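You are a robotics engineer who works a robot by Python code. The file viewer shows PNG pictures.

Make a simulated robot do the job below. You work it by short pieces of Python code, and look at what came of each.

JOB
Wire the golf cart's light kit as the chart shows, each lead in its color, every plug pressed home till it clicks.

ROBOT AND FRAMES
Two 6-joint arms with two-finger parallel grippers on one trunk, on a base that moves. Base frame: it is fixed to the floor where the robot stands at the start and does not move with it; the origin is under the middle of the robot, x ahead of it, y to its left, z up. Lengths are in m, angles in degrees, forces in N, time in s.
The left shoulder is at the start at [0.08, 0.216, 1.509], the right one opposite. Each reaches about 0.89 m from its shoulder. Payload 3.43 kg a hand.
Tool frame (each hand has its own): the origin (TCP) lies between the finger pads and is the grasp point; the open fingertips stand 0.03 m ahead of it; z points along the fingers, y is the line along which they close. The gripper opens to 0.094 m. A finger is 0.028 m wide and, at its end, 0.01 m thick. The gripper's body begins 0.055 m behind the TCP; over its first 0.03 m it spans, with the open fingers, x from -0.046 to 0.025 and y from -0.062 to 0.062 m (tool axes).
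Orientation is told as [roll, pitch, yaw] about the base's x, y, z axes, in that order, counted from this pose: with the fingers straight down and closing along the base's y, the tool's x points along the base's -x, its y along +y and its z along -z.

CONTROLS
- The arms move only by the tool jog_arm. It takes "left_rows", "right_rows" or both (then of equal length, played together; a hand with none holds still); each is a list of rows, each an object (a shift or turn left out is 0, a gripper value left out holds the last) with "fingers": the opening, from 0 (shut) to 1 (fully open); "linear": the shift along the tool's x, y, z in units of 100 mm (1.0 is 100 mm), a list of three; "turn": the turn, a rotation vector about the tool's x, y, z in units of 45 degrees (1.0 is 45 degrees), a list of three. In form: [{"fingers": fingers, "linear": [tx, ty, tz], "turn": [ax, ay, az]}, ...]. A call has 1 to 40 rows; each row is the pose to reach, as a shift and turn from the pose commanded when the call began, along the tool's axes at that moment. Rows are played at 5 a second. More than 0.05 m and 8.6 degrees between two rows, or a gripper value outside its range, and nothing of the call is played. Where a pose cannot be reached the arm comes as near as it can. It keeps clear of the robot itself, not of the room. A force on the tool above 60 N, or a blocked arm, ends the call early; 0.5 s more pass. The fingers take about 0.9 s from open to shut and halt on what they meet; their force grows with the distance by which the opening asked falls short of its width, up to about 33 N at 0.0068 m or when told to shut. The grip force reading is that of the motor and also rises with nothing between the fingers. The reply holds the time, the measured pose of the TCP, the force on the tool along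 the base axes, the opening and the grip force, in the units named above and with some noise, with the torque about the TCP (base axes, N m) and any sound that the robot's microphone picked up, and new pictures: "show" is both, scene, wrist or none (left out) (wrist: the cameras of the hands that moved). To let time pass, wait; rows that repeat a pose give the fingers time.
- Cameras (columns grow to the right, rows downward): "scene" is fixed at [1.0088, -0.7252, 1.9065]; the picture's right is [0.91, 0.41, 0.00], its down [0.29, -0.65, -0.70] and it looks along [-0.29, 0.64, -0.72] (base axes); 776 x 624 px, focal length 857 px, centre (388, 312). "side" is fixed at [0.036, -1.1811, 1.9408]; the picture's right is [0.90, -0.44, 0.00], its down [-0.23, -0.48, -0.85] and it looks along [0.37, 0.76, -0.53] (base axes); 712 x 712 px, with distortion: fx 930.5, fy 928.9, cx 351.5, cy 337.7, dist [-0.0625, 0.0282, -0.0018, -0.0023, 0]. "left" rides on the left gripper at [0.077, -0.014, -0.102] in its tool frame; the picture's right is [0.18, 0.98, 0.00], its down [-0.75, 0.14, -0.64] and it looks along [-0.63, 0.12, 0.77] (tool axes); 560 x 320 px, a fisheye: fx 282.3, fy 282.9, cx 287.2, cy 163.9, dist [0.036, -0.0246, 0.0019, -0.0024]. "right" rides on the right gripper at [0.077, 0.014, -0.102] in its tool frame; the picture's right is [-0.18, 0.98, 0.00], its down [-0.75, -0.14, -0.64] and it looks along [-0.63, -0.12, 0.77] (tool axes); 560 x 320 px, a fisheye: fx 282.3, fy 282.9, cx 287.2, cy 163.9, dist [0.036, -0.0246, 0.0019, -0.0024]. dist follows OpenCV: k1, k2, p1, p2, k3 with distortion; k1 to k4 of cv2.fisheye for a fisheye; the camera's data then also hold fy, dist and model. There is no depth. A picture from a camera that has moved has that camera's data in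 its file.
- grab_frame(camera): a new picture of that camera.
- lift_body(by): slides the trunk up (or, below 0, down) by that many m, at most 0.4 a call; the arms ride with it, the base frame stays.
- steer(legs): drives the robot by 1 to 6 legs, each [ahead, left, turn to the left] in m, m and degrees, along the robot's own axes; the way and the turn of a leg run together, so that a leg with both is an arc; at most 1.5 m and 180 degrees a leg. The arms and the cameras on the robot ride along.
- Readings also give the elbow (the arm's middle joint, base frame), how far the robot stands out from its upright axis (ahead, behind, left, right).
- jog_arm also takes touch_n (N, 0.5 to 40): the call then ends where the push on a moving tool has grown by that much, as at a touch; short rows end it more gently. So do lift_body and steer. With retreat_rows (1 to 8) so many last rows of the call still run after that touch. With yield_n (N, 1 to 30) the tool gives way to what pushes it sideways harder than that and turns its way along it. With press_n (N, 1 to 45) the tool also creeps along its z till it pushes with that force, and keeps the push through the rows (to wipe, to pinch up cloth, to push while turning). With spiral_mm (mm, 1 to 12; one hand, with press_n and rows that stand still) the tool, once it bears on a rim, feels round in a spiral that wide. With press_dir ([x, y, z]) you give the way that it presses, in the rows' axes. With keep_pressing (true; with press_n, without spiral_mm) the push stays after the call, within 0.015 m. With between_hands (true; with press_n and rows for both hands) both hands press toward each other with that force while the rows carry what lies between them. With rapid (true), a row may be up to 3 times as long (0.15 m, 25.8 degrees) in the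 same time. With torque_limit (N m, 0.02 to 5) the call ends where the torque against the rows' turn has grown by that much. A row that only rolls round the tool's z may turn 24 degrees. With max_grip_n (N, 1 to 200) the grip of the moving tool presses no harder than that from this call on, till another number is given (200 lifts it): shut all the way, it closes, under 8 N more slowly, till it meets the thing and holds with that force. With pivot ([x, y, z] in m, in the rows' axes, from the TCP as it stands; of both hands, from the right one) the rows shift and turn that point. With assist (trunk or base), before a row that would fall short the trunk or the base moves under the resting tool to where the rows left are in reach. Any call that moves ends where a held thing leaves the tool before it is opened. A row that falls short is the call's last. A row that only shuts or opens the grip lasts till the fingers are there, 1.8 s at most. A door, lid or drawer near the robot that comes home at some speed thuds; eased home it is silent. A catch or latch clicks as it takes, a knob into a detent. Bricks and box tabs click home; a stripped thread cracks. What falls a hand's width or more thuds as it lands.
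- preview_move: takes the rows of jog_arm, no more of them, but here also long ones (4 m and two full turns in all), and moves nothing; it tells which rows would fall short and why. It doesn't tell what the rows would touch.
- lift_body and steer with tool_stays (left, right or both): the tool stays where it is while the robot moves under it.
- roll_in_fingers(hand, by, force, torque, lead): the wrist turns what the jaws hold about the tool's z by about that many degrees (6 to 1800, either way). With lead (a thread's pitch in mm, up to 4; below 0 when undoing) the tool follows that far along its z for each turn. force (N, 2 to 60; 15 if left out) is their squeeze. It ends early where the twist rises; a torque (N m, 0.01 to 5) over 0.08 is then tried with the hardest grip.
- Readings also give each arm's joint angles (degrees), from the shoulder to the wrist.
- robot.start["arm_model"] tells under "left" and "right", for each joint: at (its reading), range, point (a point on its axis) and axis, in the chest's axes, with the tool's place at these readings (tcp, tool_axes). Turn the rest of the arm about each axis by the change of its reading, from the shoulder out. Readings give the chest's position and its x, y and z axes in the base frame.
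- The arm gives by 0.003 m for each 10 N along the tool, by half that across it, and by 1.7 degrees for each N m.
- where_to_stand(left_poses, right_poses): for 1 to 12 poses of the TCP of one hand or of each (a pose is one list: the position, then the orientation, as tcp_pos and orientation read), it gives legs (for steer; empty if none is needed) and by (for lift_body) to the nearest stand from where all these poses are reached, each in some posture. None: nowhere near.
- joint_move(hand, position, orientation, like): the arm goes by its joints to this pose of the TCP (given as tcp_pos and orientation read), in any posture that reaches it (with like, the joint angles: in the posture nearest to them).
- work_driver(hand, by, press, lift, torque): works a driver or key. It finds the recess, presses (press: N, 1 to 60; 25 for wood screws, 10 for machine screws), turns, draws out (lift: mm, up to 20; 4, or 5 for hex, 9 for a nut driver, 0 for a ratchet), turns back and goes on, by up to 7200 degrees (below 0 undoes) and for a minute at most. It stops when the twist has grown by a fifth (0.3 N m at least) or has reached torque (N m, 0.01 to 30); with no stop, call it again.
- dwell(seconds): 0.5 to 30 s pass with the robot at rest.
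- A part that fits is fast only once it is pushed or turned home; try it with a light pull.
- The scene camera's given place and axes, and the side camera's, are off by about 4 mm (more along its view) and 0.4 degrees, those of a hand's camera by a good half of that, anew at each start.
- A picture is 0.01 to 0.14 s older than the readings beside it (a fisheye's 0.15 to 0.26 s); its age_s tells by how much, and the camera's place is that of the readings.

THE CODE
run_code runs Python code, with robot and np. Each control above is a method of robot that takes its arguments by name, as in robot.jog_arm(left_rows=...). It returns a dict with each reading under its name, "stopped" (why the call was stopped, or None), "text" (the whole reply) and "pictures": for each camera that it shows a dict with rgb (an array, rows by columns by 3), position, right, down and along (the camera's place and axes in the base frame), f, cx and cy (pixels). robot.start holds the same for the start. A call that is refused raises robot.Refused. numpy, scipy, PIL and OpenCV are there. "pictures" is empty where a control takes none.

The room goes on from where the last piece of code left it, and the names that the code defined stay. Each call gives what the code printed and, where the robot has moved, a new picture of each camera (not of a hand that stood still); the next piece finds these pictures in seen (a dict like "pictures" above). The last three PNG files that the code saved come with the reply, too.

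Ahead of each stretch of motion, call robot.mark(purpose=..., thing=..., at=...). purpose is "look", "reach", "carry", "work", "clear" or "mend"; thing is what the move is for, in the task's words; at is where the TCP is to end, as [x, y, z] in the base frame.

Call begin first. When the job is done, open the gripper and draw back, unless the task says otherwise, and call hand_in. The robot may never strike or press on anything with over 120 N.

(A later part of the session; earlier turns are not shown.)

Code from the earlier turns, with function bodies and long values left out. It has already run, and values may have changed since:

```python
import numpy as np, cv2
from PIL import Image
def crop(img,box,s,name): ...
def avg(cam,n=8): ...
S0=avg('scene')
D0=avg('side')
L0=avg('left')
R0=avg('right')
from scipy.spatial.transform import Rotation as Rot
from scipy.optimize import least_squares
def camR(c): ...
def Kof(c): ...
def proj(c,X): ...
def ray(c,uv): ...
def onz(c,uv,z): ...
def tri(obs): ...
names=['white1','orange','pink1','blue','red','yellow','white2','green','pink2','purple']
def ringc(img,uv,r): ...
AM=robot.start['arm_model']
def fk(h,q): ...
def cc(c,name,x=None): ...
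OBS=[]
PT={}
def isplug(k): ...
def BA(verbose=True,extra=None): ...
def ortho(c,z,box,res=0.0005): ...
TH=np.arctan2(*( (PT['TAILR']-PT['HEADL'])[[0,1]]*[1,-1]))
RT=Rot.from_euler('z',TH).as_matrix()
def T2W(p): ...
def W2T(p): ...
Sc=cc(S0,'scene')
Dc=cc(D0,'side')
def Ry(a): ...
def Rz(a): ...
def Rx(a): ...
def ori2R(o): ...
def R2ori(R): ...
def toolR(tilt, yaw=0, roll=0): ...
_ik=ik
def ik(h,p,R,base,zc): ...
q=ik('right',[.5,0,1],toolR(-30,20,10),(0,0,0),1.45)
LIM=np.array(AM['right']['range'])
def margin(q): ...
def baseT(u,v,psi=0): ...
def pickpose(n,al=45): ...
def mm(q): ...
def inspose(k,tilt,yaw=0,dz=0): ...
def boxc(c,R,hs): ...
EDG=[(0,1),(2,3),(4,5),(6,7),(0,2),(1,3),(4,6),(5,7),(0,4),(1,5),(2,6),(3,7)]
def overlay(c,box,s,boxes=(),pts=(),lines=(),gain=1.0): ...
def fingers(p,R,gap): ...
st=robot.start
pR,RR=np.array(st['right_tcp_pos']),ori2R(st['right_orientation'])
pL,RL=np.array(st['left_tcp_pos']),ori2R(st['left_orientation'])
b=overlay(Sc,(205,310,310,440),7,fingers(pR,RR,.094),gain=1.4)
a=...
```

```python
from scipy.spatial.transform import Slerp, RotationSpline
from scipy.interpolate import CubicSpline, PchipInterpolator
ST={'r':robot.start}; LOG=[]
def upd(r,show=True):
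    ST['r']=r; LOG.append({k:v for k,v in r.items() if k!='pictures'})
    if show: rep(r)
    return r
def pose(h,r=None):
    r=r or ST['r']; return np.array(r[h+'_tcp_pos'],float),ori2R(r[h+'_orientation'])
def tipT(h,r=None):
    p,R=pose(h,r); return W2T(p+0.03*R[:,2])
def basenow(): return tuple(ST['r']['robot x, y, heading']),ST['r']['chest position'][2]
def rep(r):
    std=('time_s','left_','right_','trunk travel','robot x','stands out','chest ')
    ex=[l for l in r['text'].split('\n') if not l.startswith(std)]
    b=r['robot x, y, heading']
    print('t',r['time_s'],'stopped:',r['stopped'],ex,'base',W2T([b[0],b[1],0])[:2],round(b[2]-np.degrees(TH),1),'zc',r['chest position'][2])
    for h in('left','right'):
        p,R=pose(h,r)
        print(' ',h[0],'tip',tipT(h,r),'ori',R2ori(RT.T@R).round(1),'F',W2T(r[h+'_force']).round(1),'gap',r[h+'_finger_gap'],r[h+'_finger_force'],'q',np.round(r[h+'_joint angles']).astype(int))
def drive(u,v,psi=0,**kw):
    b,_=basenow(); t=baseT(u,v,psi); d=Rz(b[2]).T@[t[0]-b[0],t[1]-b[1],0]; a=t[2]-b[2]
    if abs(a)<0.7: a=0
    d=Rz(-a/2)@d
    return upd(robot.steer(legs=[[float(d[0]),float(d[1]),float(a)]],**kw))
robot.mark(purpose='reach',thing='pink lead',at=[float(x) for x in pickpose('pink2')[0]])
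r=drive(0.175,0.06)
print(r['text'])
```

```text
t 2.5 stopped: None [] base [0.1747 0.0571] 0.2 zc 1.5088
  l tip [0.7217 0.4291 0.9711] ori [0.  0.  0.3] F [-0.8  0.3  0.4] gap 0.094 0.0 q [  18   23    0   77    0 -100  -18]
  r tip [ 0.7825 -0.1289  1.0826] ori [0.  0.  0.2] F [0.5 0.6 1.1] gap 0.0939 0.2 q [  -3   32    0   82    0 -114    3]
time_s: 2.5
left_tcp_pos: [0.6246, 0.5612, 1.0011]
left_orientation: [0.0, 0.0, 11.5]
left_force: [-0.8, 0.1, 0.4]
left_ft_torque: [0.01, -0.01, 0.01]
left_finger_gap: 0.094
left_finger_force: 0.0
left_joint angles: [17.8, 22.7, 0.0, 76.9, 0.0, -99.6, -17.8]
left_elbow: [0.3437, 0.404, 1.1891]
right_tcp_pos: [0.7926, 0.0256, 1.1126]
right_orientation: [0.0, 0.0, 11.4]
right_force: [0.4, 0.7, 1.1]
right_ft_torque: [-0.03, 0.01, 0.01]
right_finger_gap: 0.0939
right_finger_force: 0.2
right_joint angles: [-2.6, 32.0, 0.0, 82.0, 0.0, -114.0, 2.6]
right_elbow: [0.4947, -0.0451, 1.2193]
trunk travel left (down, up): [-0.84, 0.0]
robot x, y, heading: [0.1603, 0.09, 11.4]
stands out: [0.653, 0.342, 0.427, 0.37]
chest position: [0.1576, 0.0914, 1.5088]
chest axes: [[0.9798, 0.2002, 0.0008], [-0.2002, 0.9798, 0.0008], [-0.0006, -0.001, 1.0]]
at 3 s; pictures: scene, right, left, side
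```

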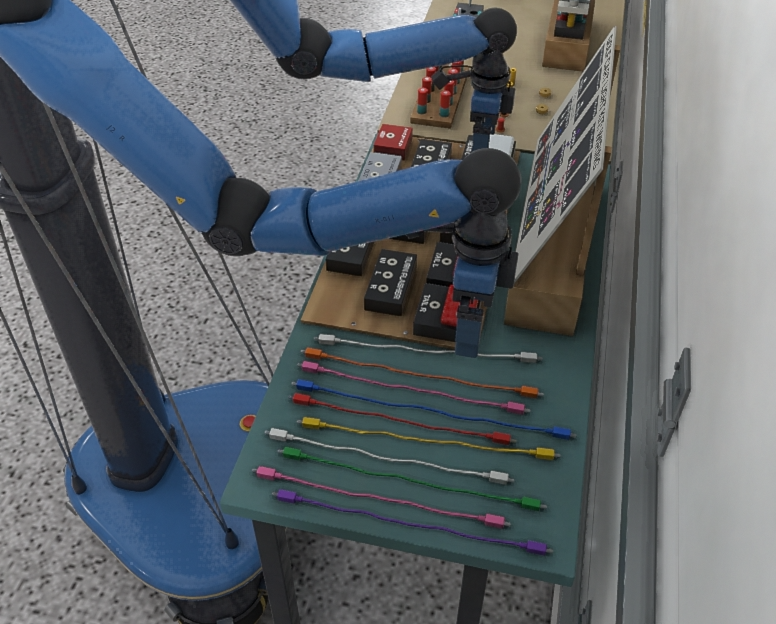

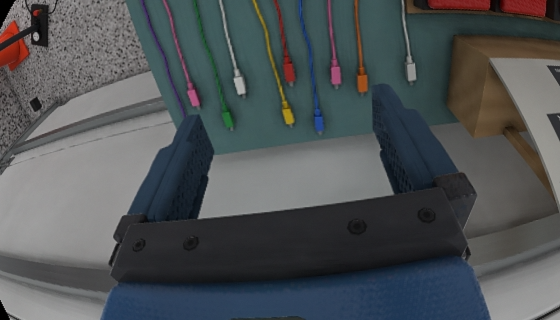

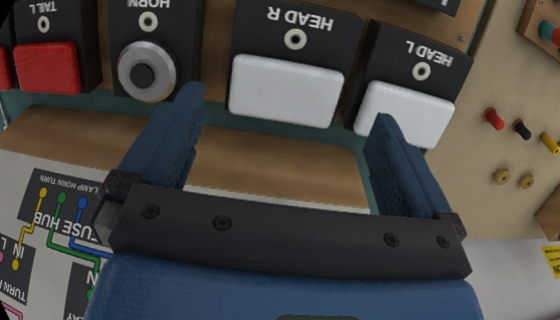

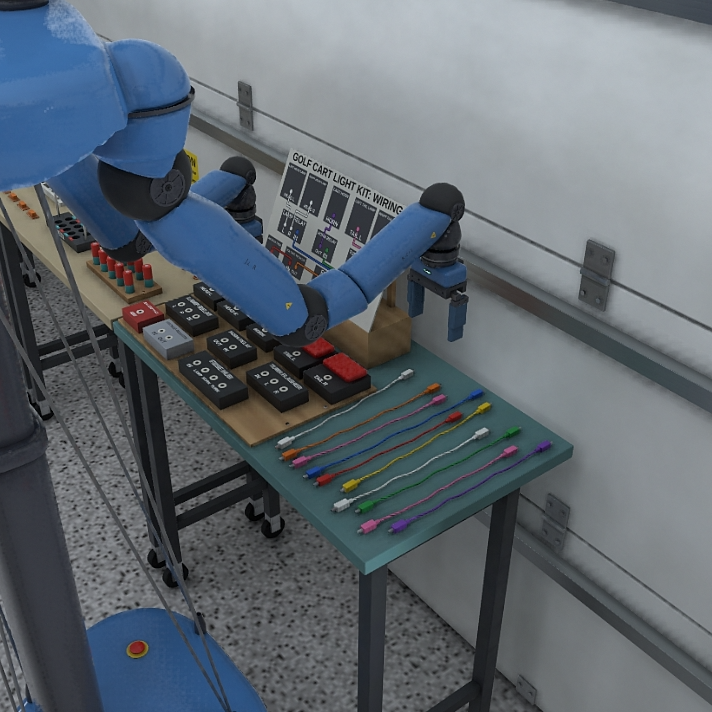

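```python
S1=avg('scene'); D1=avg('side'); L1=avg('left'); R1=avg('right')
PT['BAT']=T2W([0.517,0.548,0.8868])
SOCK=[k for k in PT if k[0].isupper()]
def ringfit(c,X,rad=0.012,show=False):
    # rectify the socket plane about X, fit a ring; returns pixel of centre, score, offset
    res=0.0002; n=int(rad/res)+15; a=np.arange(-n,n+1)*res
    gx,gy=np.meshgrid(a,a,indexing='ij'); W=X+np.c_[gx.ravel(),gy.ravel(),np.zeros(gx.size)]
    uv=proj(c,W).astype(np.float32); g=c['rgb'].astype(np.float32)[...,0]
    H,Wd=g.shape
    if uv[:,0].min()<-3 or uv[:,1].min()<-6 or uv[:,0].max()>Wd+3 or uv[:,1].max()>H+6: return None
    I=cv2.remap(g,uv[:,0].reshape(gx.shape),uv[:,1].reshape(gx.shape),cv2.INTER_CUBIC,borderMode=cv2.BORDER_REPLICATE)
    m=int(0.0105/res); t=np.arange(-m,m+1)*res; rr=np.hypot(*np.meshgrid(t,t))
    Tm=cv2.GaussianBlur(((rr>0.0038)&(rr<0.0085)).astype(np.float32),(0,0),3)
    C=cv2.matchTemplate(I,Tm,cv2.TM_CCOEFF_NORMED,mask=(rr<=0.0105).astype(np.float32)); C=np.nan_to_num(C)
    i,j=np.unravel_index(C.argmax(),C.shape)
    if i in(0,C.shape[0]-1) or j in(0,C.shape[1]-1): return None
    di=.5*(C[i-1,j]-C[i+1,j])/(C[i-1,j]-2*C[i,j]+C[i+1,j]); dj=.5*(C[i,j-1]-C[i,j+1])/(C[i,j-1]-2*C[i,j]+C[i,j+1])
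    off=np.array([(i+di-(n-m))*res,(j+dj-(n-m))*res,0])
    return proj(c,X+off)[0],C[i,j],off,I
def addrings(c,nm,keys=None,thr=.8,add=True,sig=.25):
    k2=cc(c,nm); out={}
    for k in keys or SOCK:
        f=ringfit(k2,PT[k])
        if f and f[1]>thr:
            out[k]=f
            if add: OBS.append((c,nm,k,f[0],sig))
    print(nm,{k:(round(float(f[1]),2),tuple((W2T(f[2])[:2]*1e3).round(1).tolist())) for k,f in out.items()})
    return out
OBS[:]=[o for o in OBS if not o[2][0].isupper()]
for c,nm in((S0,'scene'),(D0,'side'),(L0,'left'),(R0,'right'),(S1,'scene'),(D1,'side'),(L1,'left')): o=addrings(c,nm,thr=.72)
f=ringfit(cc(L0,'left'),PT['HR_IN']); Image.fromarray(f[3].clip(0,255).astype(np.uint8)).resize((604,604)).save('c.png')
crop(D1['rgb'],(110,280,380,450),5,'a.png')
Image.fromarray(L1['rgb']).crop((0,120,140,320)).rotate(180).resize((700,1000),Image.BICUBIC).save('b.png')
```

```text
scene {'FH_HORN': (0.97, (0.0, 0.1)), 'FH_IN': (0.96, (-0.0, 0.1)), 'FH_LAMP': (0.97, (-0.0, 0.1)), 'FH_TURN': (0.97, (-0.0, 0.1)), 'HEADL': (0.95, (0.4, 0.5)), 'HEADR': (0.95, (0.2, 0.2)), 'HORN': (0.96, (0.1, 0.1)), 'HR_IN': (0.96, (-0.1, 0.0)), 'HR_OUT': (0.97, (-0.0, 0.0)), 'TAILL': (0.95, (0.1, 0.1)), 'TAILR': (0.97, (0.1, 0.1)), 'TF_IN': (0.97, (-0.1, 0.1)), 'TF_L': (0.97, (-0.1, 0.1)), 'TF_R': (0.97, (-0.1, 0.2)), 'VR_OUT': (0.76, (-0.2, 0.2))}
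side {'FH_IN': (0.76, (0.7, -0.0)), 'HEADL': (0.85, (1.1, 0.7)), 'HORN': (0.93, (0.5, 0.4)), 'HR_IN': (0.94, (0.3, 0.2)), 'HR_OUT': (0.93, (0.4, 0.3)), 'LR_IN': (0.9, (0.5, 0.5)), 'LR_L': (0.89, (0.5, 0.4)), 'LR_R': (0.91, (0.3, 0.4))}
left {'HEADL': (0.97, (0.5, 0.3)), 'HEADR': (0.98, (0.3, 0.2)), 'HORN': (0.98, (0.4, 0.1)), 'HR_IN': (0.99, (0.1, 0.1)), 'HR_OUT': (0.99, (0.2, 0.1)), 'LR_IN': (0.99, (0.1, 0.3)), 'LR_L': (0.98, (-0.0, 0.4)), 'LR_R': (0.99, (0.0, 0.4)), 'TAILL': (0.98, (0.4, -0.1)), 'TF_IN': (0.99, (0.2, -0.1)), 'TF_L': (0.99, (0.2, -0.2)), 'TF_R': (0.99, (0.2, -0.2))}
right {'TAILR': (0.96, (0.3, 0.4))}
scene {'LR_L': (0.96, (-0.1, 0.3)), 'LR_R': (0.96, (-0.2, 0.1)), 'TAILL': (0.96, (0.2, 0.1)), 'TAILR': (0.97, (0.1, 0.0)), 'TF_IN': (0.97, (-0.1, 0.1)), 'TF_L': (0.97, (-0.1, 0.1)), 'TF_R': (0.97, (-0.0, 0.2)), 'VR_IN': (0.84, (0.5, -0.0)), 'VR_OUT': (0.77, (-0.3, 0.3)), 'BAT': (0.87, (0.2, 1.7))}
side {'FH_HORN': (0.95, (0.2, 0.2)), 'FH_IN': (0.94, (0.3, 0.1)), 'FH_LAMP': (0.96, (0.2, 0.4)), 'FH_TURN': (0.96, (0.2, 0.4)), 'HR_IN': (0.94, (0.3, 0.2)), 'HR_OUT': (0.93, (0.3, 0.3)), 'LR_IN': (0.91, (0.5, 0.5)), 'LR_L': (0.89, (0.5, 0.4)), 'LR_R': (0.91, (0.4, 0.4)), 'TAILL': (0.92, (0.4, 0.3)), 'TAILR': (0.94, (0.3, 0.3)), 'TF_IN': (0.92, (0.1, 0.3)), 'TF_L': (0.94, (0.1, 0.3)), 'TF_R': (0.96, (0.1, 0.5)), 'BAT': (0.85, (0.6, 1.5))}
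left {'HEADL': (0.99, (-1.6, -0.3)), 'HEADR': (0.99, (-1.9, -1.0)), 'HORN': (0.99, (-2.1, -1.7)), 'TAILL': (0.98, (-2.1, -2.3))}
at 3 s; pictures: c.png, a.png, b.png
```

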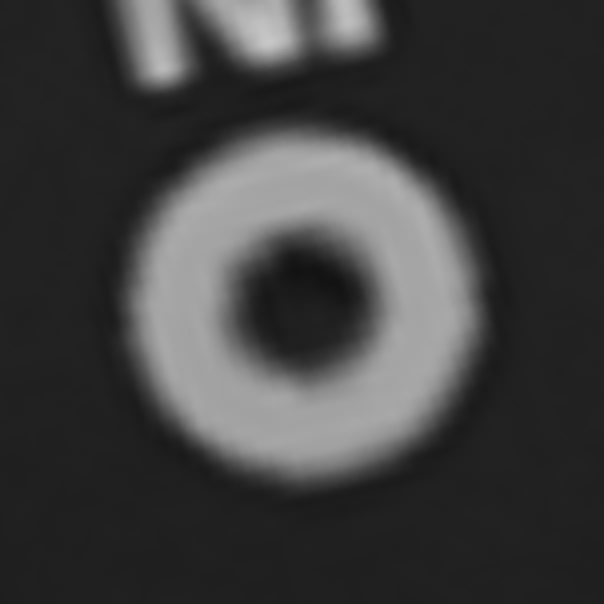

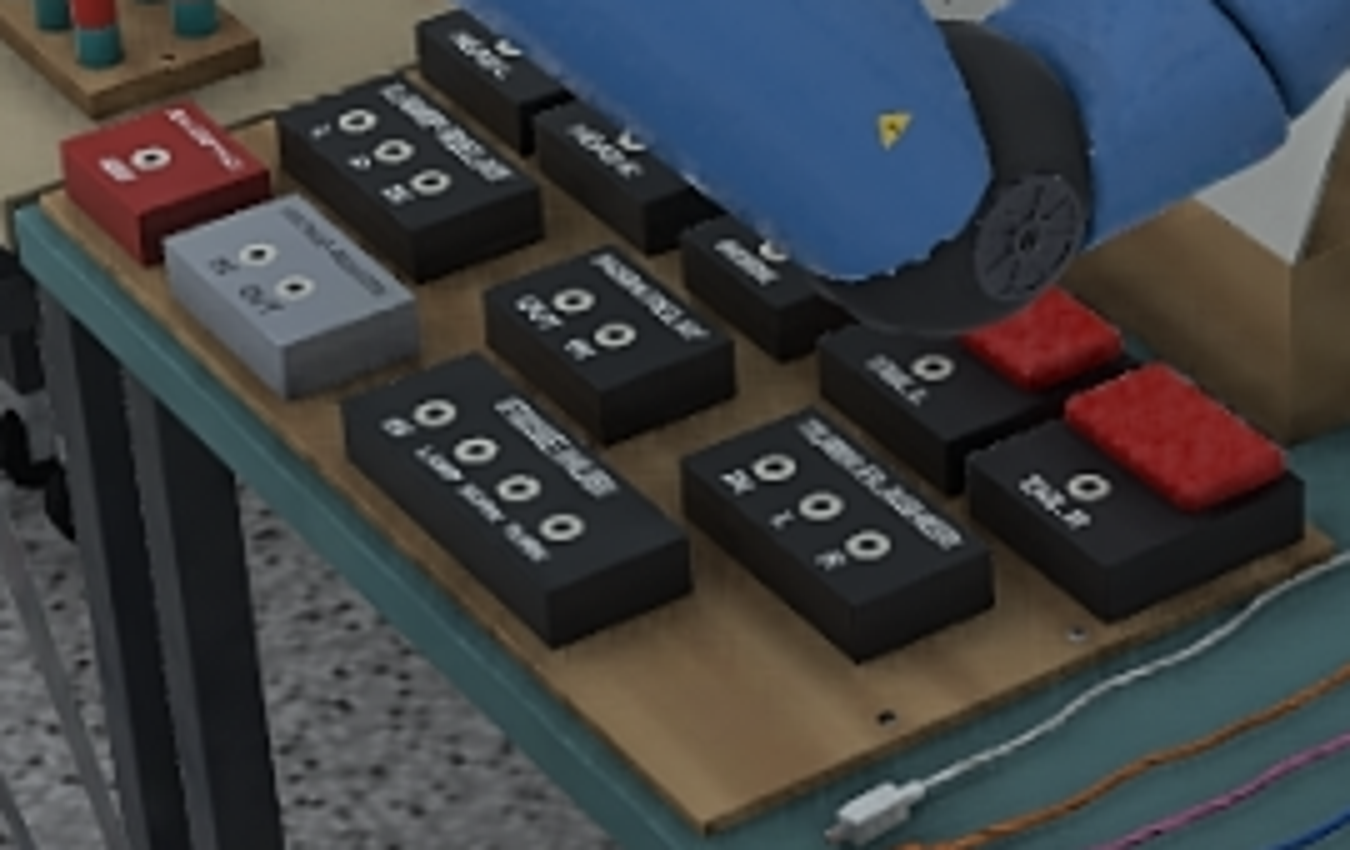

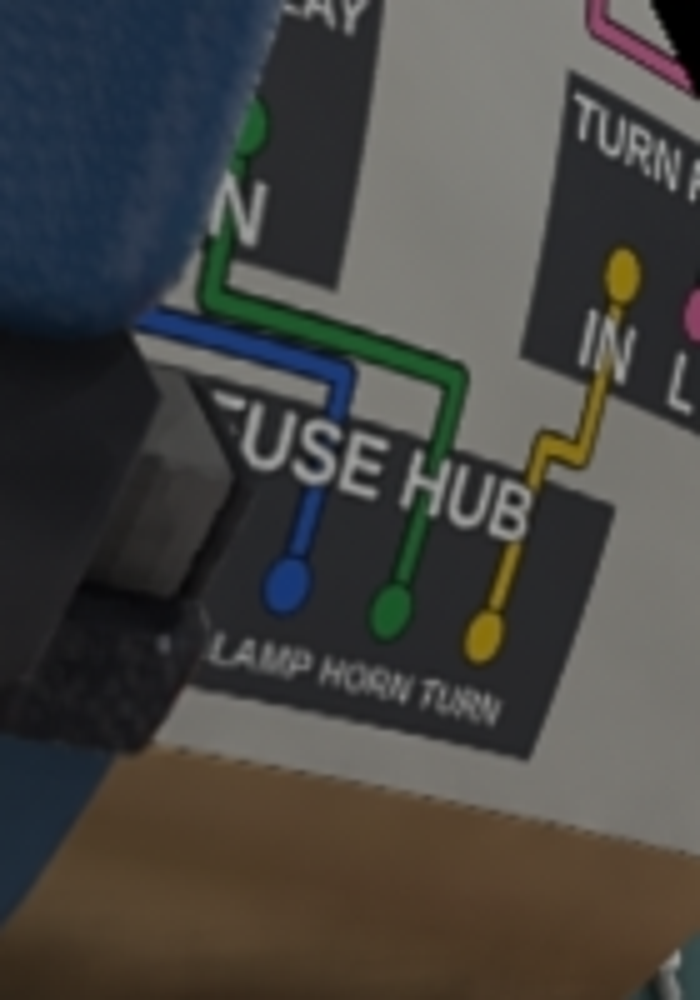

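```python
def avg(cam,n=6):
    fs=[robot.grab_frame(camera=cam)['pictures'][cam] for i in range(n)]
    p=dict(fs[-1]); p['rgb']=np.mean([f['rgb'].astype(float) for f in fs],0).round().astype(np.uint8)
    for k in('position','right','down','along'): p[k]=np.mean([f[k] for f in fs],0)
    p['sd']=np.std([f['position'] for f in fs],0)
    return p
print(avg('left')['sd'],avg('left')['position'],L1['position'])
def TP(tip,tilt,yaw=0,roll=0):
    R=toolR(tilt,yaw,roll); return T2W(tip)-0.03*R[:,2],R
def dense(p0,R0,wps,N=400):
    Ps=np.array([p0]+[w[0] for w in wps]); Rs=Rot.from_matrix(np.array([R0]+[w[1] for w in wps]))
    seg=np.array([np.hypot(np.linalg.norm(Ps[i+1]-Ps[i])/.04,(Rs[i].inv()*Rs[i+1]).magnitude()/np.radians(8)) for i in range(len(wps))])+1e-6
    t=np.r_[0,np.cumsum(seg**.75)]; tt=np.linspace(0,t[-1],N)
    rv=(Rs[len(wps)//2].inv()*Rs).as_rotvec()
    if len(wps)==1: return Ps[0]+np.outer(tt/t[-1],Ps[1]-Ps[0]),Slerp(t,Rs)(tt),t/t[-1]
    P=T2W(PchipInterpolator(t,W2T(Ps))(tt)); R=Rs[len(wps)//2]*Rot.from_rotvec(PchipInterpolator(t,rv)(tt))
    return P,R,t/t[-1]
def plan(L=None,Rr=None,gl=None,gr=None,v=.035,w=7.0,nmin=3,hold=0,sync=False,gspan=(0,.7)):
    D={}; n=nmin
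    for h,wps in(('left',L),('right',Rr)):
        if wps is None: continue
        p0,R0=pose(h); P,R,_=dense(p0,R0,wps)
        ds=np.maximum(np.linalg.norm(np.diff(P,axis=0),axis=1)/v,(R[:-1].inv()*R[1:]).magnitude()/np.radians(w))+1e-9
        s=np.r_[0,np.cumsum(ds)]; D[h]=(p0,R0,P,R,s); n=max(n,int(np.ceil(s[-1]*1.22))+1)
    n=min(n,40-hold); x=np.arange(1,n+1)/n; a=.18
    e=np.where(x<a,x*x/(2*a),np.where(x>1-a,1-a-(1-x)**2/(2*a),x-a/2))/(1-a)
    out={}; poses={}
    for h,(p0,R0,P,R,s) in D.items():
        idx=np.interp(e*s[-1],s,np.arange(len(s))); Pi=np.c_[[np.interp(idx,np.arange(len(s)),P[:,k]) for k in range(3)]].T
        Ri=Slerp(np.arange(len(s)),R)(idx).as_matrix(); g=gl if h=='left' else gr; g0=ST['r'][h+'_finger_gap']; rows=[]
        for i in range(n):
            row={'linear':(R0.T@(Pi[i]-p0)*10).tolist(),'turn':(Rot.from_matrix(R0.T@Ri[i]).as_rotvec(degrees=True)/45).tolist()}
            if g is not None and x[i]>=gspan[0]: row['fingers']=float(np.clip(g/.094,0,1))
            rows.append(row)
        rows+= [dict(rows[-1]) for i in range(hold)]
        out[h+'_rows']=rows; poses[h]=list(zip(Pi,Ri))
    return out,poses
def check(pl,prev=True):
    out,poses=pl; b,zc=basenow()
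    for h,ps in poses.items():
        qs=[ik(h,p,R,b,zc) for p,R in ps]; m=[int(margin(q)) for q in qs]
        print(h,'rows',len(ps),'margins',m,'end',None if qs[-1] is None else qs[-1].round())
    if prev: print(robot.preview_move(**out)['text'])
def go(pl,**kw): return upd(robot.jog_arm(**pl[0],**kw))
def mark(purpose,thing,p): robot.mark(purpose=purpose,thing=thing,at=[round(float(x),4) for x in p])
c=W2T(PT['pink2_n'])
pre=TP(c+[0.0,0,0.006+0.03],-40)
pl=plan(L=[TP([0.66,0.27,1.0],22,-15),TP([0.63,0.09,1.0],35,-35)],Rr=[TP([0.66,-0.24,0.985],-15),pre],gl=0.04,gr=0.026)
check(pl)
```

```text
[0. 0. 0.] [0.5513 0.5315 1.1027] [0.5513 0.5315 1.1027]
left rows 14 margins [15, 15, 15, 17, 19, 22, 26, 29, 29, 29, 29, 30, 31, 31] end [-22. -11.   0. 116.   8. -71. -14.]
right rows 14 margins [0, 0, 0, 0, -1, -1, -2, -2, -2, -2, -3, -2, -2, -2] end [  16.   15.    0.   64.  -11. -117.  -17.]
right hand would fall short: row 5, 6, 7, 8, 9, 10, 11, 12, 13, 14 (row 5: joint 5 at its end (1 is at the shoulder); short by 0.011 m and 1.0 degrees; no clear posture reaches the last pose from here; it does with the base 0.141 m ahead and 0.141 to the left; it does with the tool turned by [-11.0, -2.0, 10.0] degrees about the base axes; with assist the robot looks for a place from which the rows are in reach)
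at 3 s; pictures: scene, side
```

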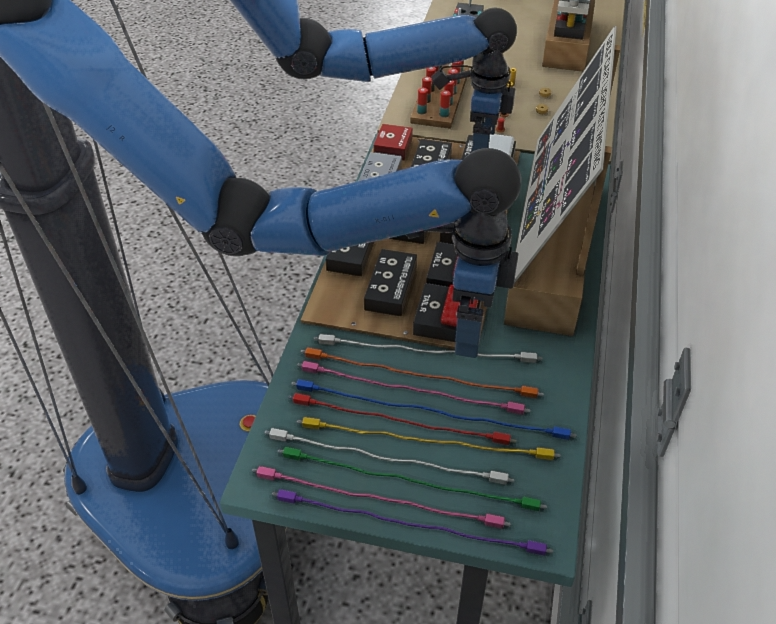

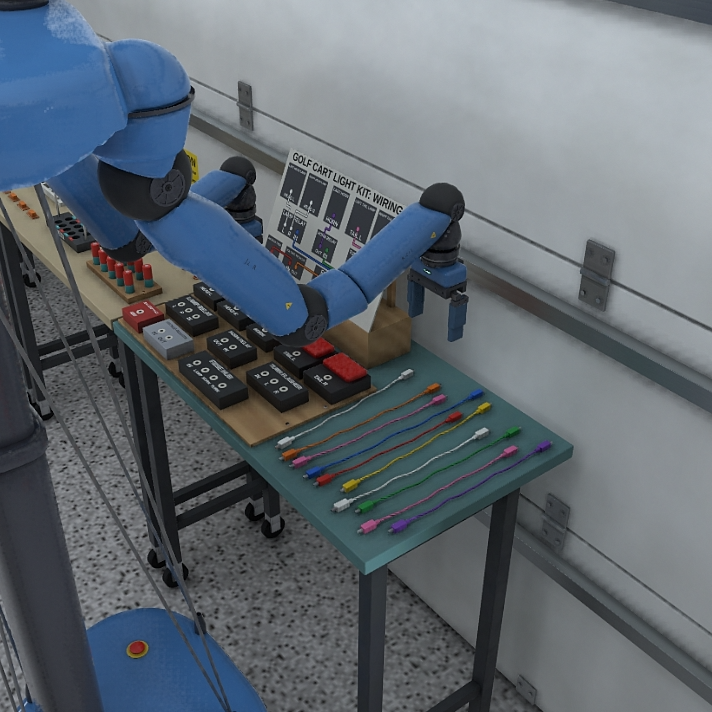

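```python
b,zc=basenow()
for du,dz,t in((0,0,-45),(.025,.025,-45),(.03,.025,-45),(.02,.02,-45),(.035,.03,-43),(.05,.04,-40)):
    print(du,dz,t,ik('right',*TP(c+[du,0,0.006+dz],t),b,zc).round(1))
pre=TP(c+[0.028,0,0.006+0.025],-45)
pl=plan(L=[TP([0.66,0.27,1.0],22,-15),TP([0.63,0.09,1.0],35,-35)],Rr=[TP([0.68,-0.24,0.97],-20),pre],gl=0.04,gr=0.026)
check(pl)
```

```text
0 0 -45 [  15.1   22.3    0.    44.2  -11.2 -110.2  -14.6]
0.025 0.025 -45 [  14.3   25.1    0.    44.8  -10.9 -113.6  -14.5]
0.03 0.025 -45 [  14.2   26.4    0.    42.6  -10.7 -112.7  -14.2]
0.02 0.02 -45 [  14.5   24.5    0.    44.7  -10.9 -113.   -14.5]
0.035 0.03 -43 [  14.2   24.8    0.    47.4  -10.4 -113.9  -14.6]
0.05 0.04 -40 [  14.1   24.3    0.    51.7   -9.8 -114.8  -14.8]
left rows 14 margins [15, 15, 15, 17, 19, 22, 26, 29, 29, 29, 29, 30, 31, 31] end [-22. -11.   0. 116.   8. -71. -14.]
right rows 14 margins [0, 0, 0, 0, 0, 0, 0, 0, 0, 0, 0, 1, 1, 1] end [  14.   26.    0.   43.  -11. -113.  -14.]
every row is in reach
at 3 s; pictures: scene, side
```

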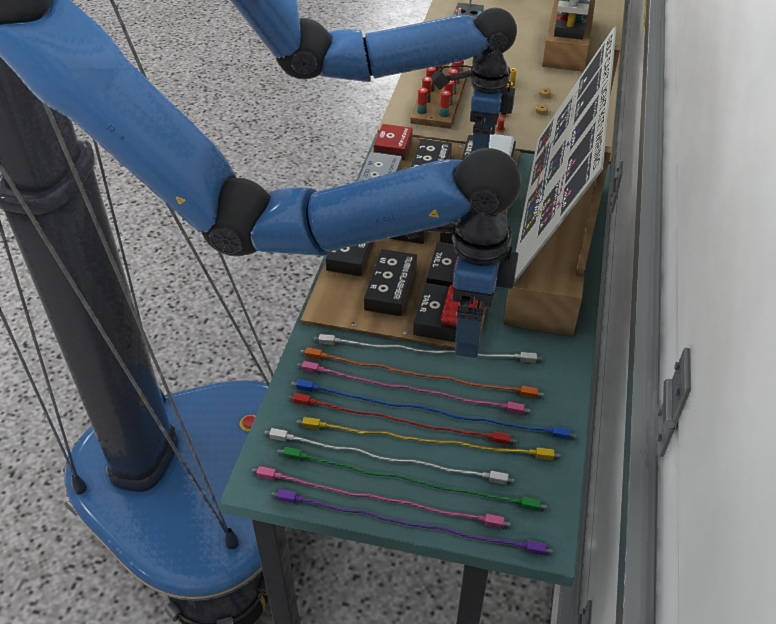

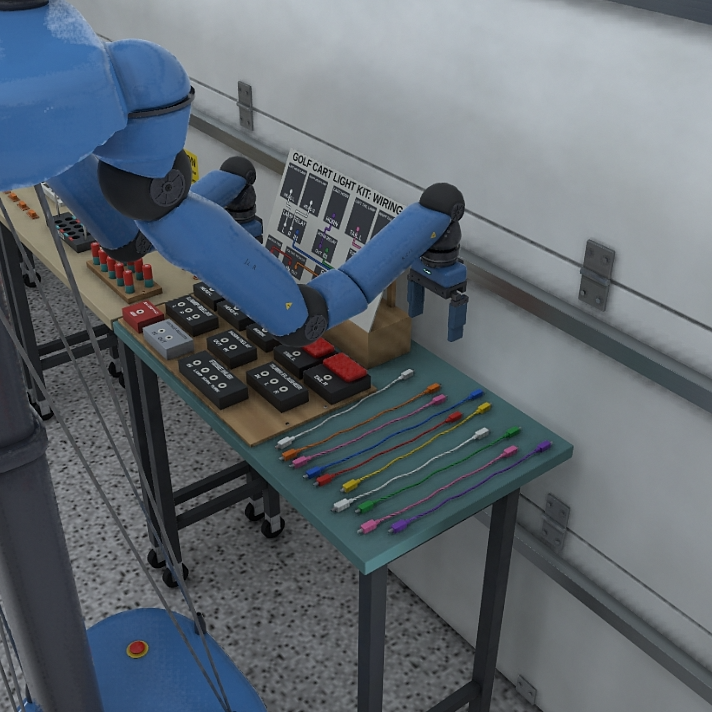

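```python
mark('reach','pink lead',pre[0])
r=go(pl)
print('target',W2T(pre[0]+.03*pre[1][:,2]))
R2=avg('right'); L2=avg('left'); S2=avg('scene'); D2=avg('side')
o=addrings(L2,'left',add=False)
Image.fromarray(overlay(cc(R2,'right'),(140,0,460,240),4,[boxc(PT[n+'_n'],RT,np.array([.012,.0055,.0055])) for n in names[5:]],gain=1.3)).save('a.png')
```

```text
t 5.8 stopped: None ["left joints allow a turn about the tool's z of: [160.0, -180.0]", "right joints allow a turn about the tool's z of: [180.0, -150.0]"] base [0.1748 0.0572] 0.2 zc 1.5086
  l tip [0.6308 0.09   0.9992] ori [  0.1 -34.9 -35.1] F [ 0.5 -0.2  0.6] gap 0.0392 0.1 q [-23 -10   0 115   8 -71 -13]
  r tip [ 0.5515 -0.2766  0.8828] ori [ 0.2 45.1  0.2] F [ 0.5  0.3 -0.2] gap 0.0263 0.0 q [  15   27    0   42  -11 -112  -15]
target [ 0.5501 -0.2738  0.8861]
left {'TAILL': (0.98, (0.8, -1.5)), 'TAILR': (0.98, (-0.4, -1.4))}
at 6 s; pictures: scene, right, left, side, a.png
```

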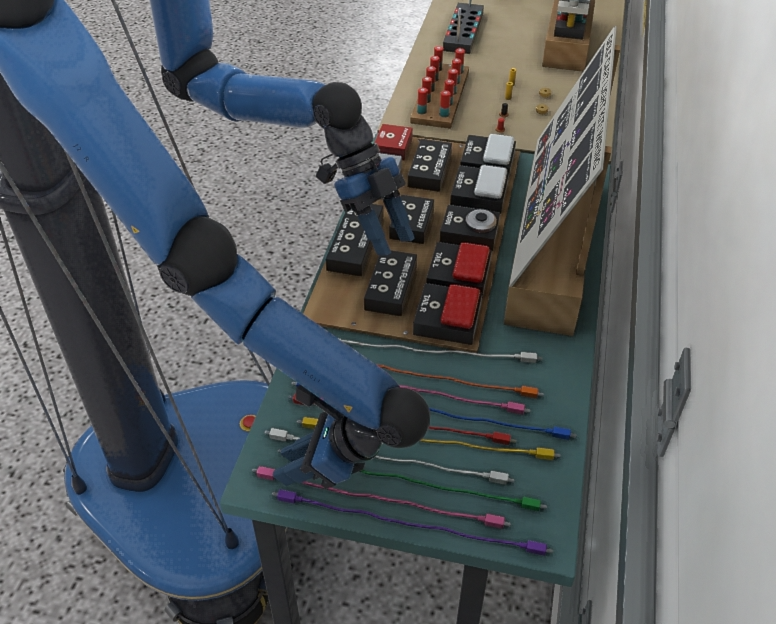

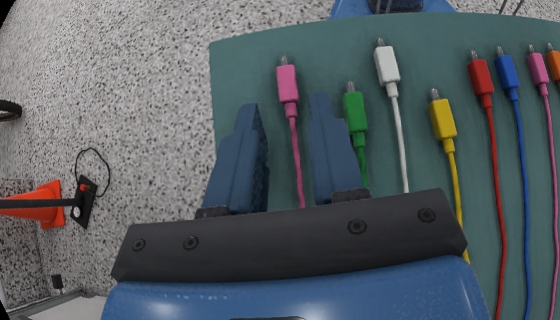

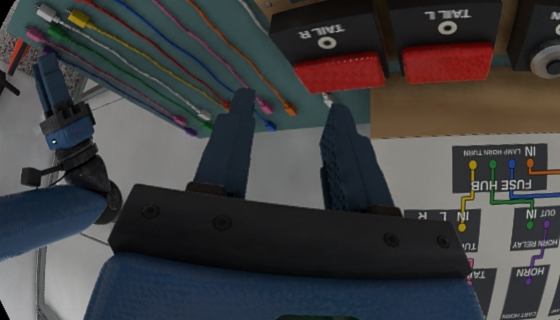

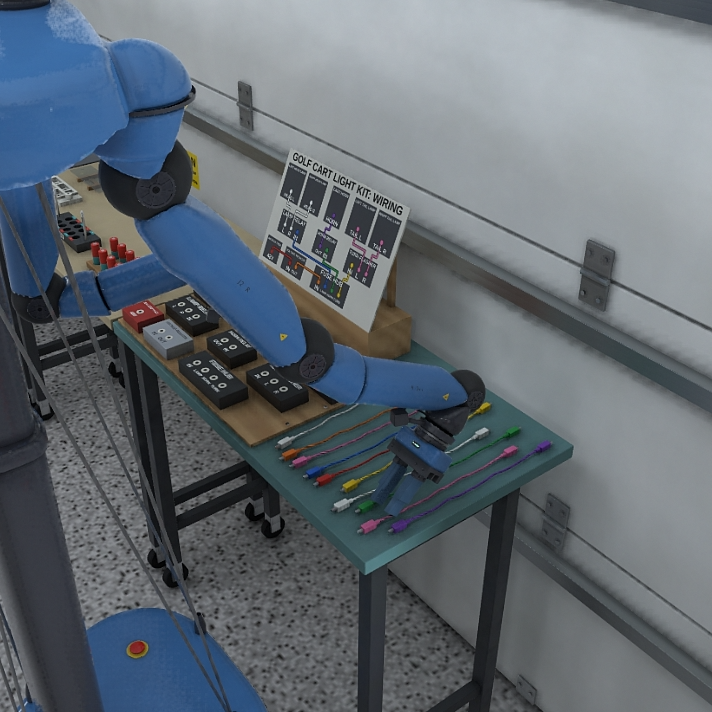

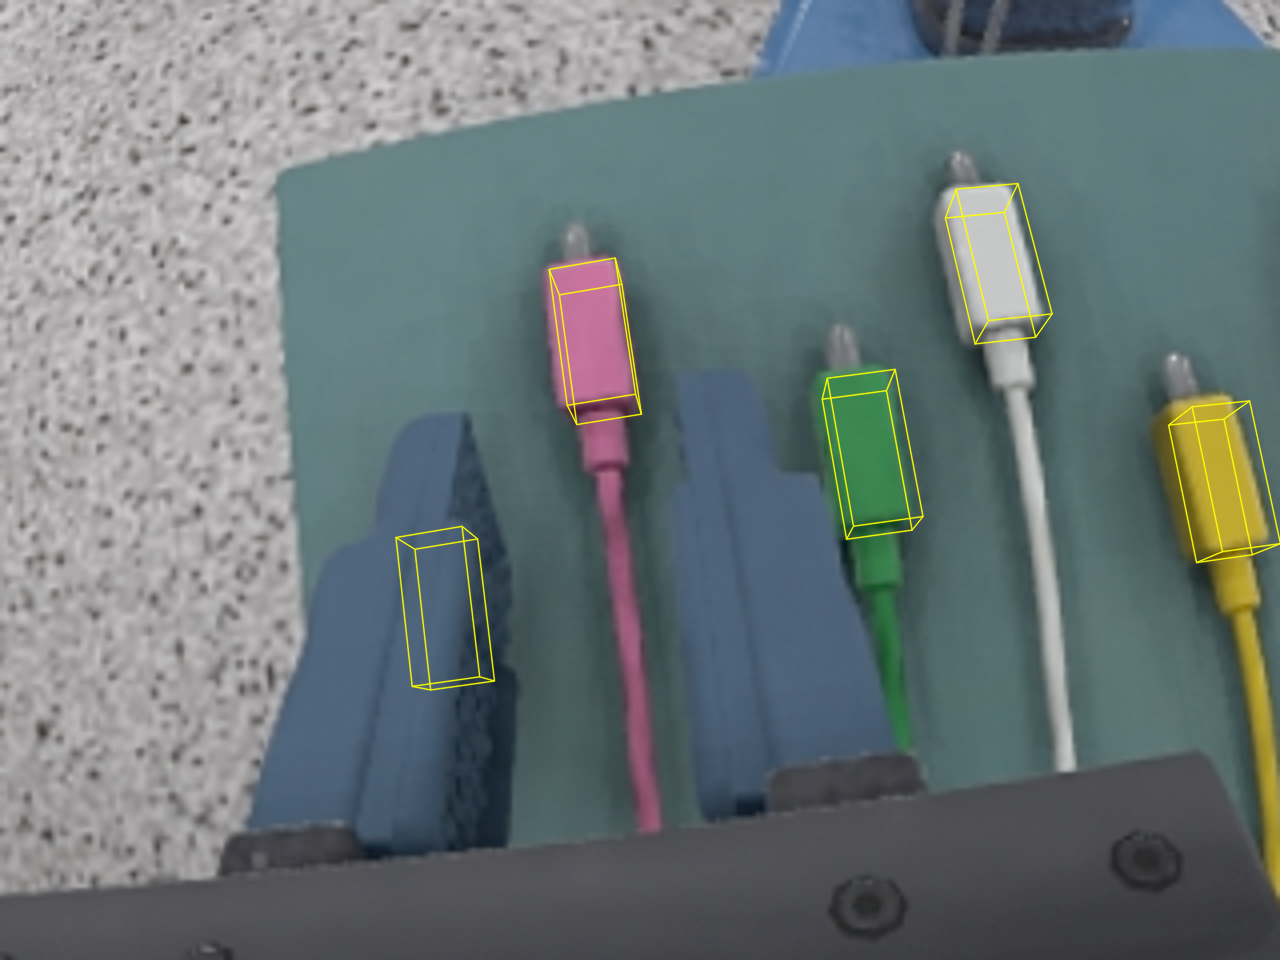

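```python
from scipy.spatial import ConvexHull
DIM=dict(L=.012,W=.006,r=.0012,br=.0037,bl=.010)
_s=np.array([[np.cos(a)*np.cos(b),np.sin(a)*np.cos(b),np.sin(b)] for a in np.arange(8)*np.pi/4 for b in(-np.pi/4,0,np.pi/4)]+[[0,0,1],[0,0,-1]])
_sg=np.array([[i,j,k] for i in(-1,1) for j in(-1,1) for k in(-1,1)])
_an=np.arange(12)*np.pi/6
def plugparts(P,R,D=DIM):
    hs=np.array([D['L'],D['W'],D['W']])-D['r']
    body=np.concatenate([g*hs+D['r']*_s[(_s*g>-1e-9).all(1)] for g in _sg])
    boot=np.concatenate([np.c_[np.full(12,x),D['br']*np.cos(_an),D['br']*np.sin(_an)] for x in(-D['L']+.001,-D['L']-D['bl'])])
    return [P+body@R.T,P+boot@R.T]
def hull_sd(uv,px):
    E=ConvexHull(uv).equations; return (px@E[:,:2].T+E[:,2]).max(1)
def plugsd(c,P,R,px,D=DIM): return np.min([hull_sd(proj(c,x),px) for x in plugparts(P,R,D)],0)
def raybox(o,d,cen,R,hs):
    oo=(o-cen)@R; dd=d@R; dd=np.where(np.abs(dd)<1e-9,1e-9,dd)
    t1=(-hs-oo)/dd; t2=(hs-oo)/dd; tn=np.minimum(t1,t2).max(1); tf=np.maximum(t1,t2).min(1)
    return np.where((tn<=tf)&(tf>0),tn,np.inf)
def handboxes(h,r=None,m=.0008):
    r=r or ST['r']; p,R=pose(h,r); g=r[h+'_finger_gap']; B=[]
    for s in(-1,1):
        B.append((p+R@[0,s*(g/2+.005),.016],R,np.array([.014,.005,.014])+m))
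        B.append((p+R@[0,s*(g/2+.009),-.026],R,np.array([.015,.009,.029])+m))
    B.append((p+R@[0,0,-.085],R,np.array([.026,.058,.031])+m)); B.append((p+R@[-.035,0,-.085],R,np.array([.012,.022,.031])+m))
    return B
def chroma(rgb): 
    f=rgb.astype(float); return f/(f.sum(-1,keepdims=True)+25)
def prepview(c,P,R,col,occ,band=3.5,D=DIM):
    uv=np.concatenate([proj(c,x) for x in plugparts(P,R,D)]); H,W=c['rgb'].shape[:2]
    x0,y0=np.maximum(uv.min(0).astype(int)-8,0); x1,y1=np.minimum(uv.max(0).astype(int)+9,[W,H])
    if x1-x0<6 or y1-y0<6: return None
    yy,xx=np.mgrid[y0:y1,x0:x1]; px=np.c_[xx.ravel(),yy.ravel()].astype(float); rgb=c['rgb'][y0:y1,x0:x1].reshape(-1,3).astype(float)
    sd=plugsd(c,P,R,px,D); d=ray(c,px); ok=np.ones(len(px),bool)
    tp=raybox(c['position'],d,P-R[:,0]*.004,R,np.array([.020,.010,.010])); 
    tb=np.minimum(raybox(c['position'],d,P,R,np.array([.012,.006,.006])),raybox(c['position'],d,P-R[:,0]*.017,R,np.array([.005,.0035,.0035])))
    tb=np.where(np.isfinite(tb),tb,np.linalg.norm(P-c['position'])-.002)
    for b in occ: ok&=~(raybox(c['position'],d,*b)<tb)
    cab=np.array([P-R[:,0]*x+R@[0,.004*np.cos(a),.004*np.sin(a)] for x in(.0235,.04) for a in _an]); ok&=hull_sd(proj(c,cab),px)>0.5
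    if col.startswith('white'):
        pin=np.array([P+R[:,0]*x+R@[0,.003*np.cos(a),.003*np.sin(a)] for x in(.012,.023) for a in _an]); ok&=(hull_sd(proj(c,pin),px)>0.5)|(sd<-1.5)
    ins=ok&(sd<-1.2); out=ok&(sd>2)&(sd<6)
    if ins.sum()<8 or out.sum()<8: return None
    if col.startswith('white'):
        s=rgb.min(1); hi=np.percentile(s[ins],20); lo=np.median(s[out])
    else:
        ch=chroma(rgb); q=np.array(COL[col.rstrip('12')],float); q=q/q.sum(); q-=q.mean(); s=ch@q; hi=np.median(s[ins]); lo=np.median(s[out])
    F=np.clip((s-lo)/(hi-lo+1e-9),0,1); m=ok&(np.abs(sd)<band)
    return px[m],F[m]
COL=dict(pink=(200,90,140),orange=(200,95,30),blue=(25,65,170),red=(165,30,30),yellow=(190,160,25),green=(25,120,50),purple=(95,40,145))
def fitplug(views,col,P,R,occ=(),sp=(.01,.01,.01),sr=(.3,.3,.3),its=3,shift=None,verbose=True):
    # priors about (P,R), in plug axes. shift: per-view free pixel offset sigma
    P0,R0=P.copy(),R.copy(); n=len(views); x=np.zeros(6+2*n); shift=shift or [1e-3]*n
    def un(x): return P0+R0@x[:3], R0@Rot.from_rotvec(x[3:6]).as_matrix()
    for it in range(its):
        P,R=un(x); V=[]
        for i,c in enumerate(views):
            c2=dict(c); c2['cx']=c['cx']+x[6+2*i]; c2['cy']=c['cy']+x[7+2*i]; V.append(prepview(c2,P,R,col,occ,band=5 if it==0 else 3))
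        def res(x):
            P,R=un(x); r=[x[:3]/sp,x[3:6]/sr,x[6:]/np.repeat(shift,2)]
            for i,(c,v) in enumerate(zip(views,V)):
                if v is None: continue
                sd=plugsd(c,P,R,v[0]-x[6+2*i:8+2*i]); r.append((1/(1+np.exp(np.clip(sd/(.9 if it==0 else .55),-30,30)))-v[1])/.35)
            return np.concatenate(r)
        s=least_squares(res,x,x_scale=np.r_[[.001]*3,[.05]*3,[1.]*(2*n)],diff_step=None,loss='soft_l1'); x=s.x
    P,R=un(x); sig=np.sqrt(np.diag(np.linalg.pinv(s.jac.T@s.jac)))
    if verbose: print(col,'d mm',(x[:3]*1e3).round(1),'deg',np.degrees(x[3:6]).round(1),'sig',(sig[:3]*1e3).round(1),np.degrees(sig[3:6]).round(1),'shift',x[6:].round(1),'npx',[0 if v is None else len(v[0]) for v in V],'rms',round(float(np.sqrt((s.fun**2).mean())),2))
    return P,R
def showplug(views,P,R,half=None,size=420,gain=1.3,pts=()):
    ims=[]
    for c in views:
        u=proj(c,P)[0]; hh=half or int(max(16,c['f']*.033/np.linalg.norm(P-c['position']))); box=(int(u[0])-hh,int(u[1])-hh,int(u[0])+hh,int(u[1])+hh); s=size/(2*hh)
        im=overlay(c,box,s,pts=[P+R[:,0]*PINTIP]+list(pts),gain=gain)
        for x in plugparts(P,R):
            uv=proj(c,x); uv=(uv[ConvexHull(uv).vertices]-box[:2]+.5)*s-.5
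            cv2.polylines(im,[(uv*16).astype(np.int32)],True,(255,255,0),1,cv2.LINE_AA,4)
        ims.append(cv2.resize(im,(size,size)))
    return np.hstack(ims)
PINTIP=.022
Rn=RT@Rz(180); rc=cc(R2,'right'); occ=handboxes('right'); rows=[]; FIT={}
for n in names:
    P,R=fitplug([rc,cc(S1,'scene'),cc(D1,'side')] if n not in('purple','white1','orange') else [cc(S1,'scene'),cc(D1,'side')],n,PT[n+'_n'],Rn,(),sp=(.005,.005,.005),sr=(.003,.003,.2),shift=[2,1,1][:3 if n not in('purple','white1','orange') else 2])
    FIT[n]=(P,R)
rows=[showplug([rc,cc(S1,'scene'),cc(D1,'side')],*FIT[n]) for n in('pink2','white2','yellow')]
Image.fromarray(np.vstack(rows)).save('a.png')
```

```text
white1 d mm [-0.3  0.8  1.2] deg [0.  0.  5.5] sig [1.7 2.9 2.8] [0.2 0.2 1.3] shift [ 0.1 -0.3  0.   0.1] npx [303, 236] rms 0.47
orange d mm [0.2 1.6 0.8] deg [-0.   0.  -1.7] sig [1.9 2.8 2.9] [0.2 0.2 1.1] shift [ 0.5 -0.1 -0.1  0.1] npx [321, 272] rms 0.3
pink1 d mm [-1.6 10.9 10. ] deg [ 0.   0.  -4.3] sig [1.7 1.7 1.7] [0.2 0.2 0.6] shift [-1.9  2.1  1.4 -1.1 -3.7  1.4] npx [680, 330, 276] rms 0.57
blue d mm [-0.8  2.8  2.6] deg [-0.   0.  -1.3] sig [1.1 1.3 1.1] [0.2 0.2 0.5] shift [-2.7  0.3  0.7 -0.  -0.6  0.6] npx [719, 334, 276] rms 0.27
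red d mm [0.2 1.7 1.7] deg [-0.   0.  -1.6] sig [1.  1.2 0.9] [0.2 0.2 0.4] shift [-2.3  0.3  0.7 -0.2 -0.2  0.2] npx [754, 338, 281] rms 0.26
yellow d mm [1.1 4.6 4.3] deg [-0.1  0.1  2.9] sig [1.3 1.  0.7] [0.2 0.2 0.3] shift [ 0.3  1.5  1.8 -0.3 -0.6  0.3] npx [873, 346, 274] rms 0.37
white2 d mm [ 1.9 -2.7 -8.8] deg [-0.1 -0.1 -1. ] sig [1.5 2.3 1.3] [0.2 0.2 0.4] shift [-2.7 -3.9  0.4 -2.2  2.1 -3.6] npx [695, 325, 270] rms 0.54
green d mm [ 0.1  2.4 -0.3] deg [-2.9 -0.  -1.6] sig [1.1 1.3 0.8] [0.9 0.2 0.3] shift [ 1.5 -1.2  1.2 -1.1 -0.1 -0.9] npx [846, 357, 291] rms 0.57
pink2 d mm [-0.9  2.6  5.7] deg [-0.   0.  -0.5] sig [1.  1.4 0.8] [0.2 0.2 0.2] shift [ 3.7  0.3  0.6  0.6 -1.2  2. ] npx [796, 371, 298] rms 0.31
purple d mm [0.2 1.3 1.2] deg [-0.   0.  -0.9] sig [1.9 2.3 2.8] [0.2 0.2 0.8] shift [ 0.7 -0.2 -0.1  0.2] npx [378, 292] rms 0.25
at 6 s; pictures: a.png
```

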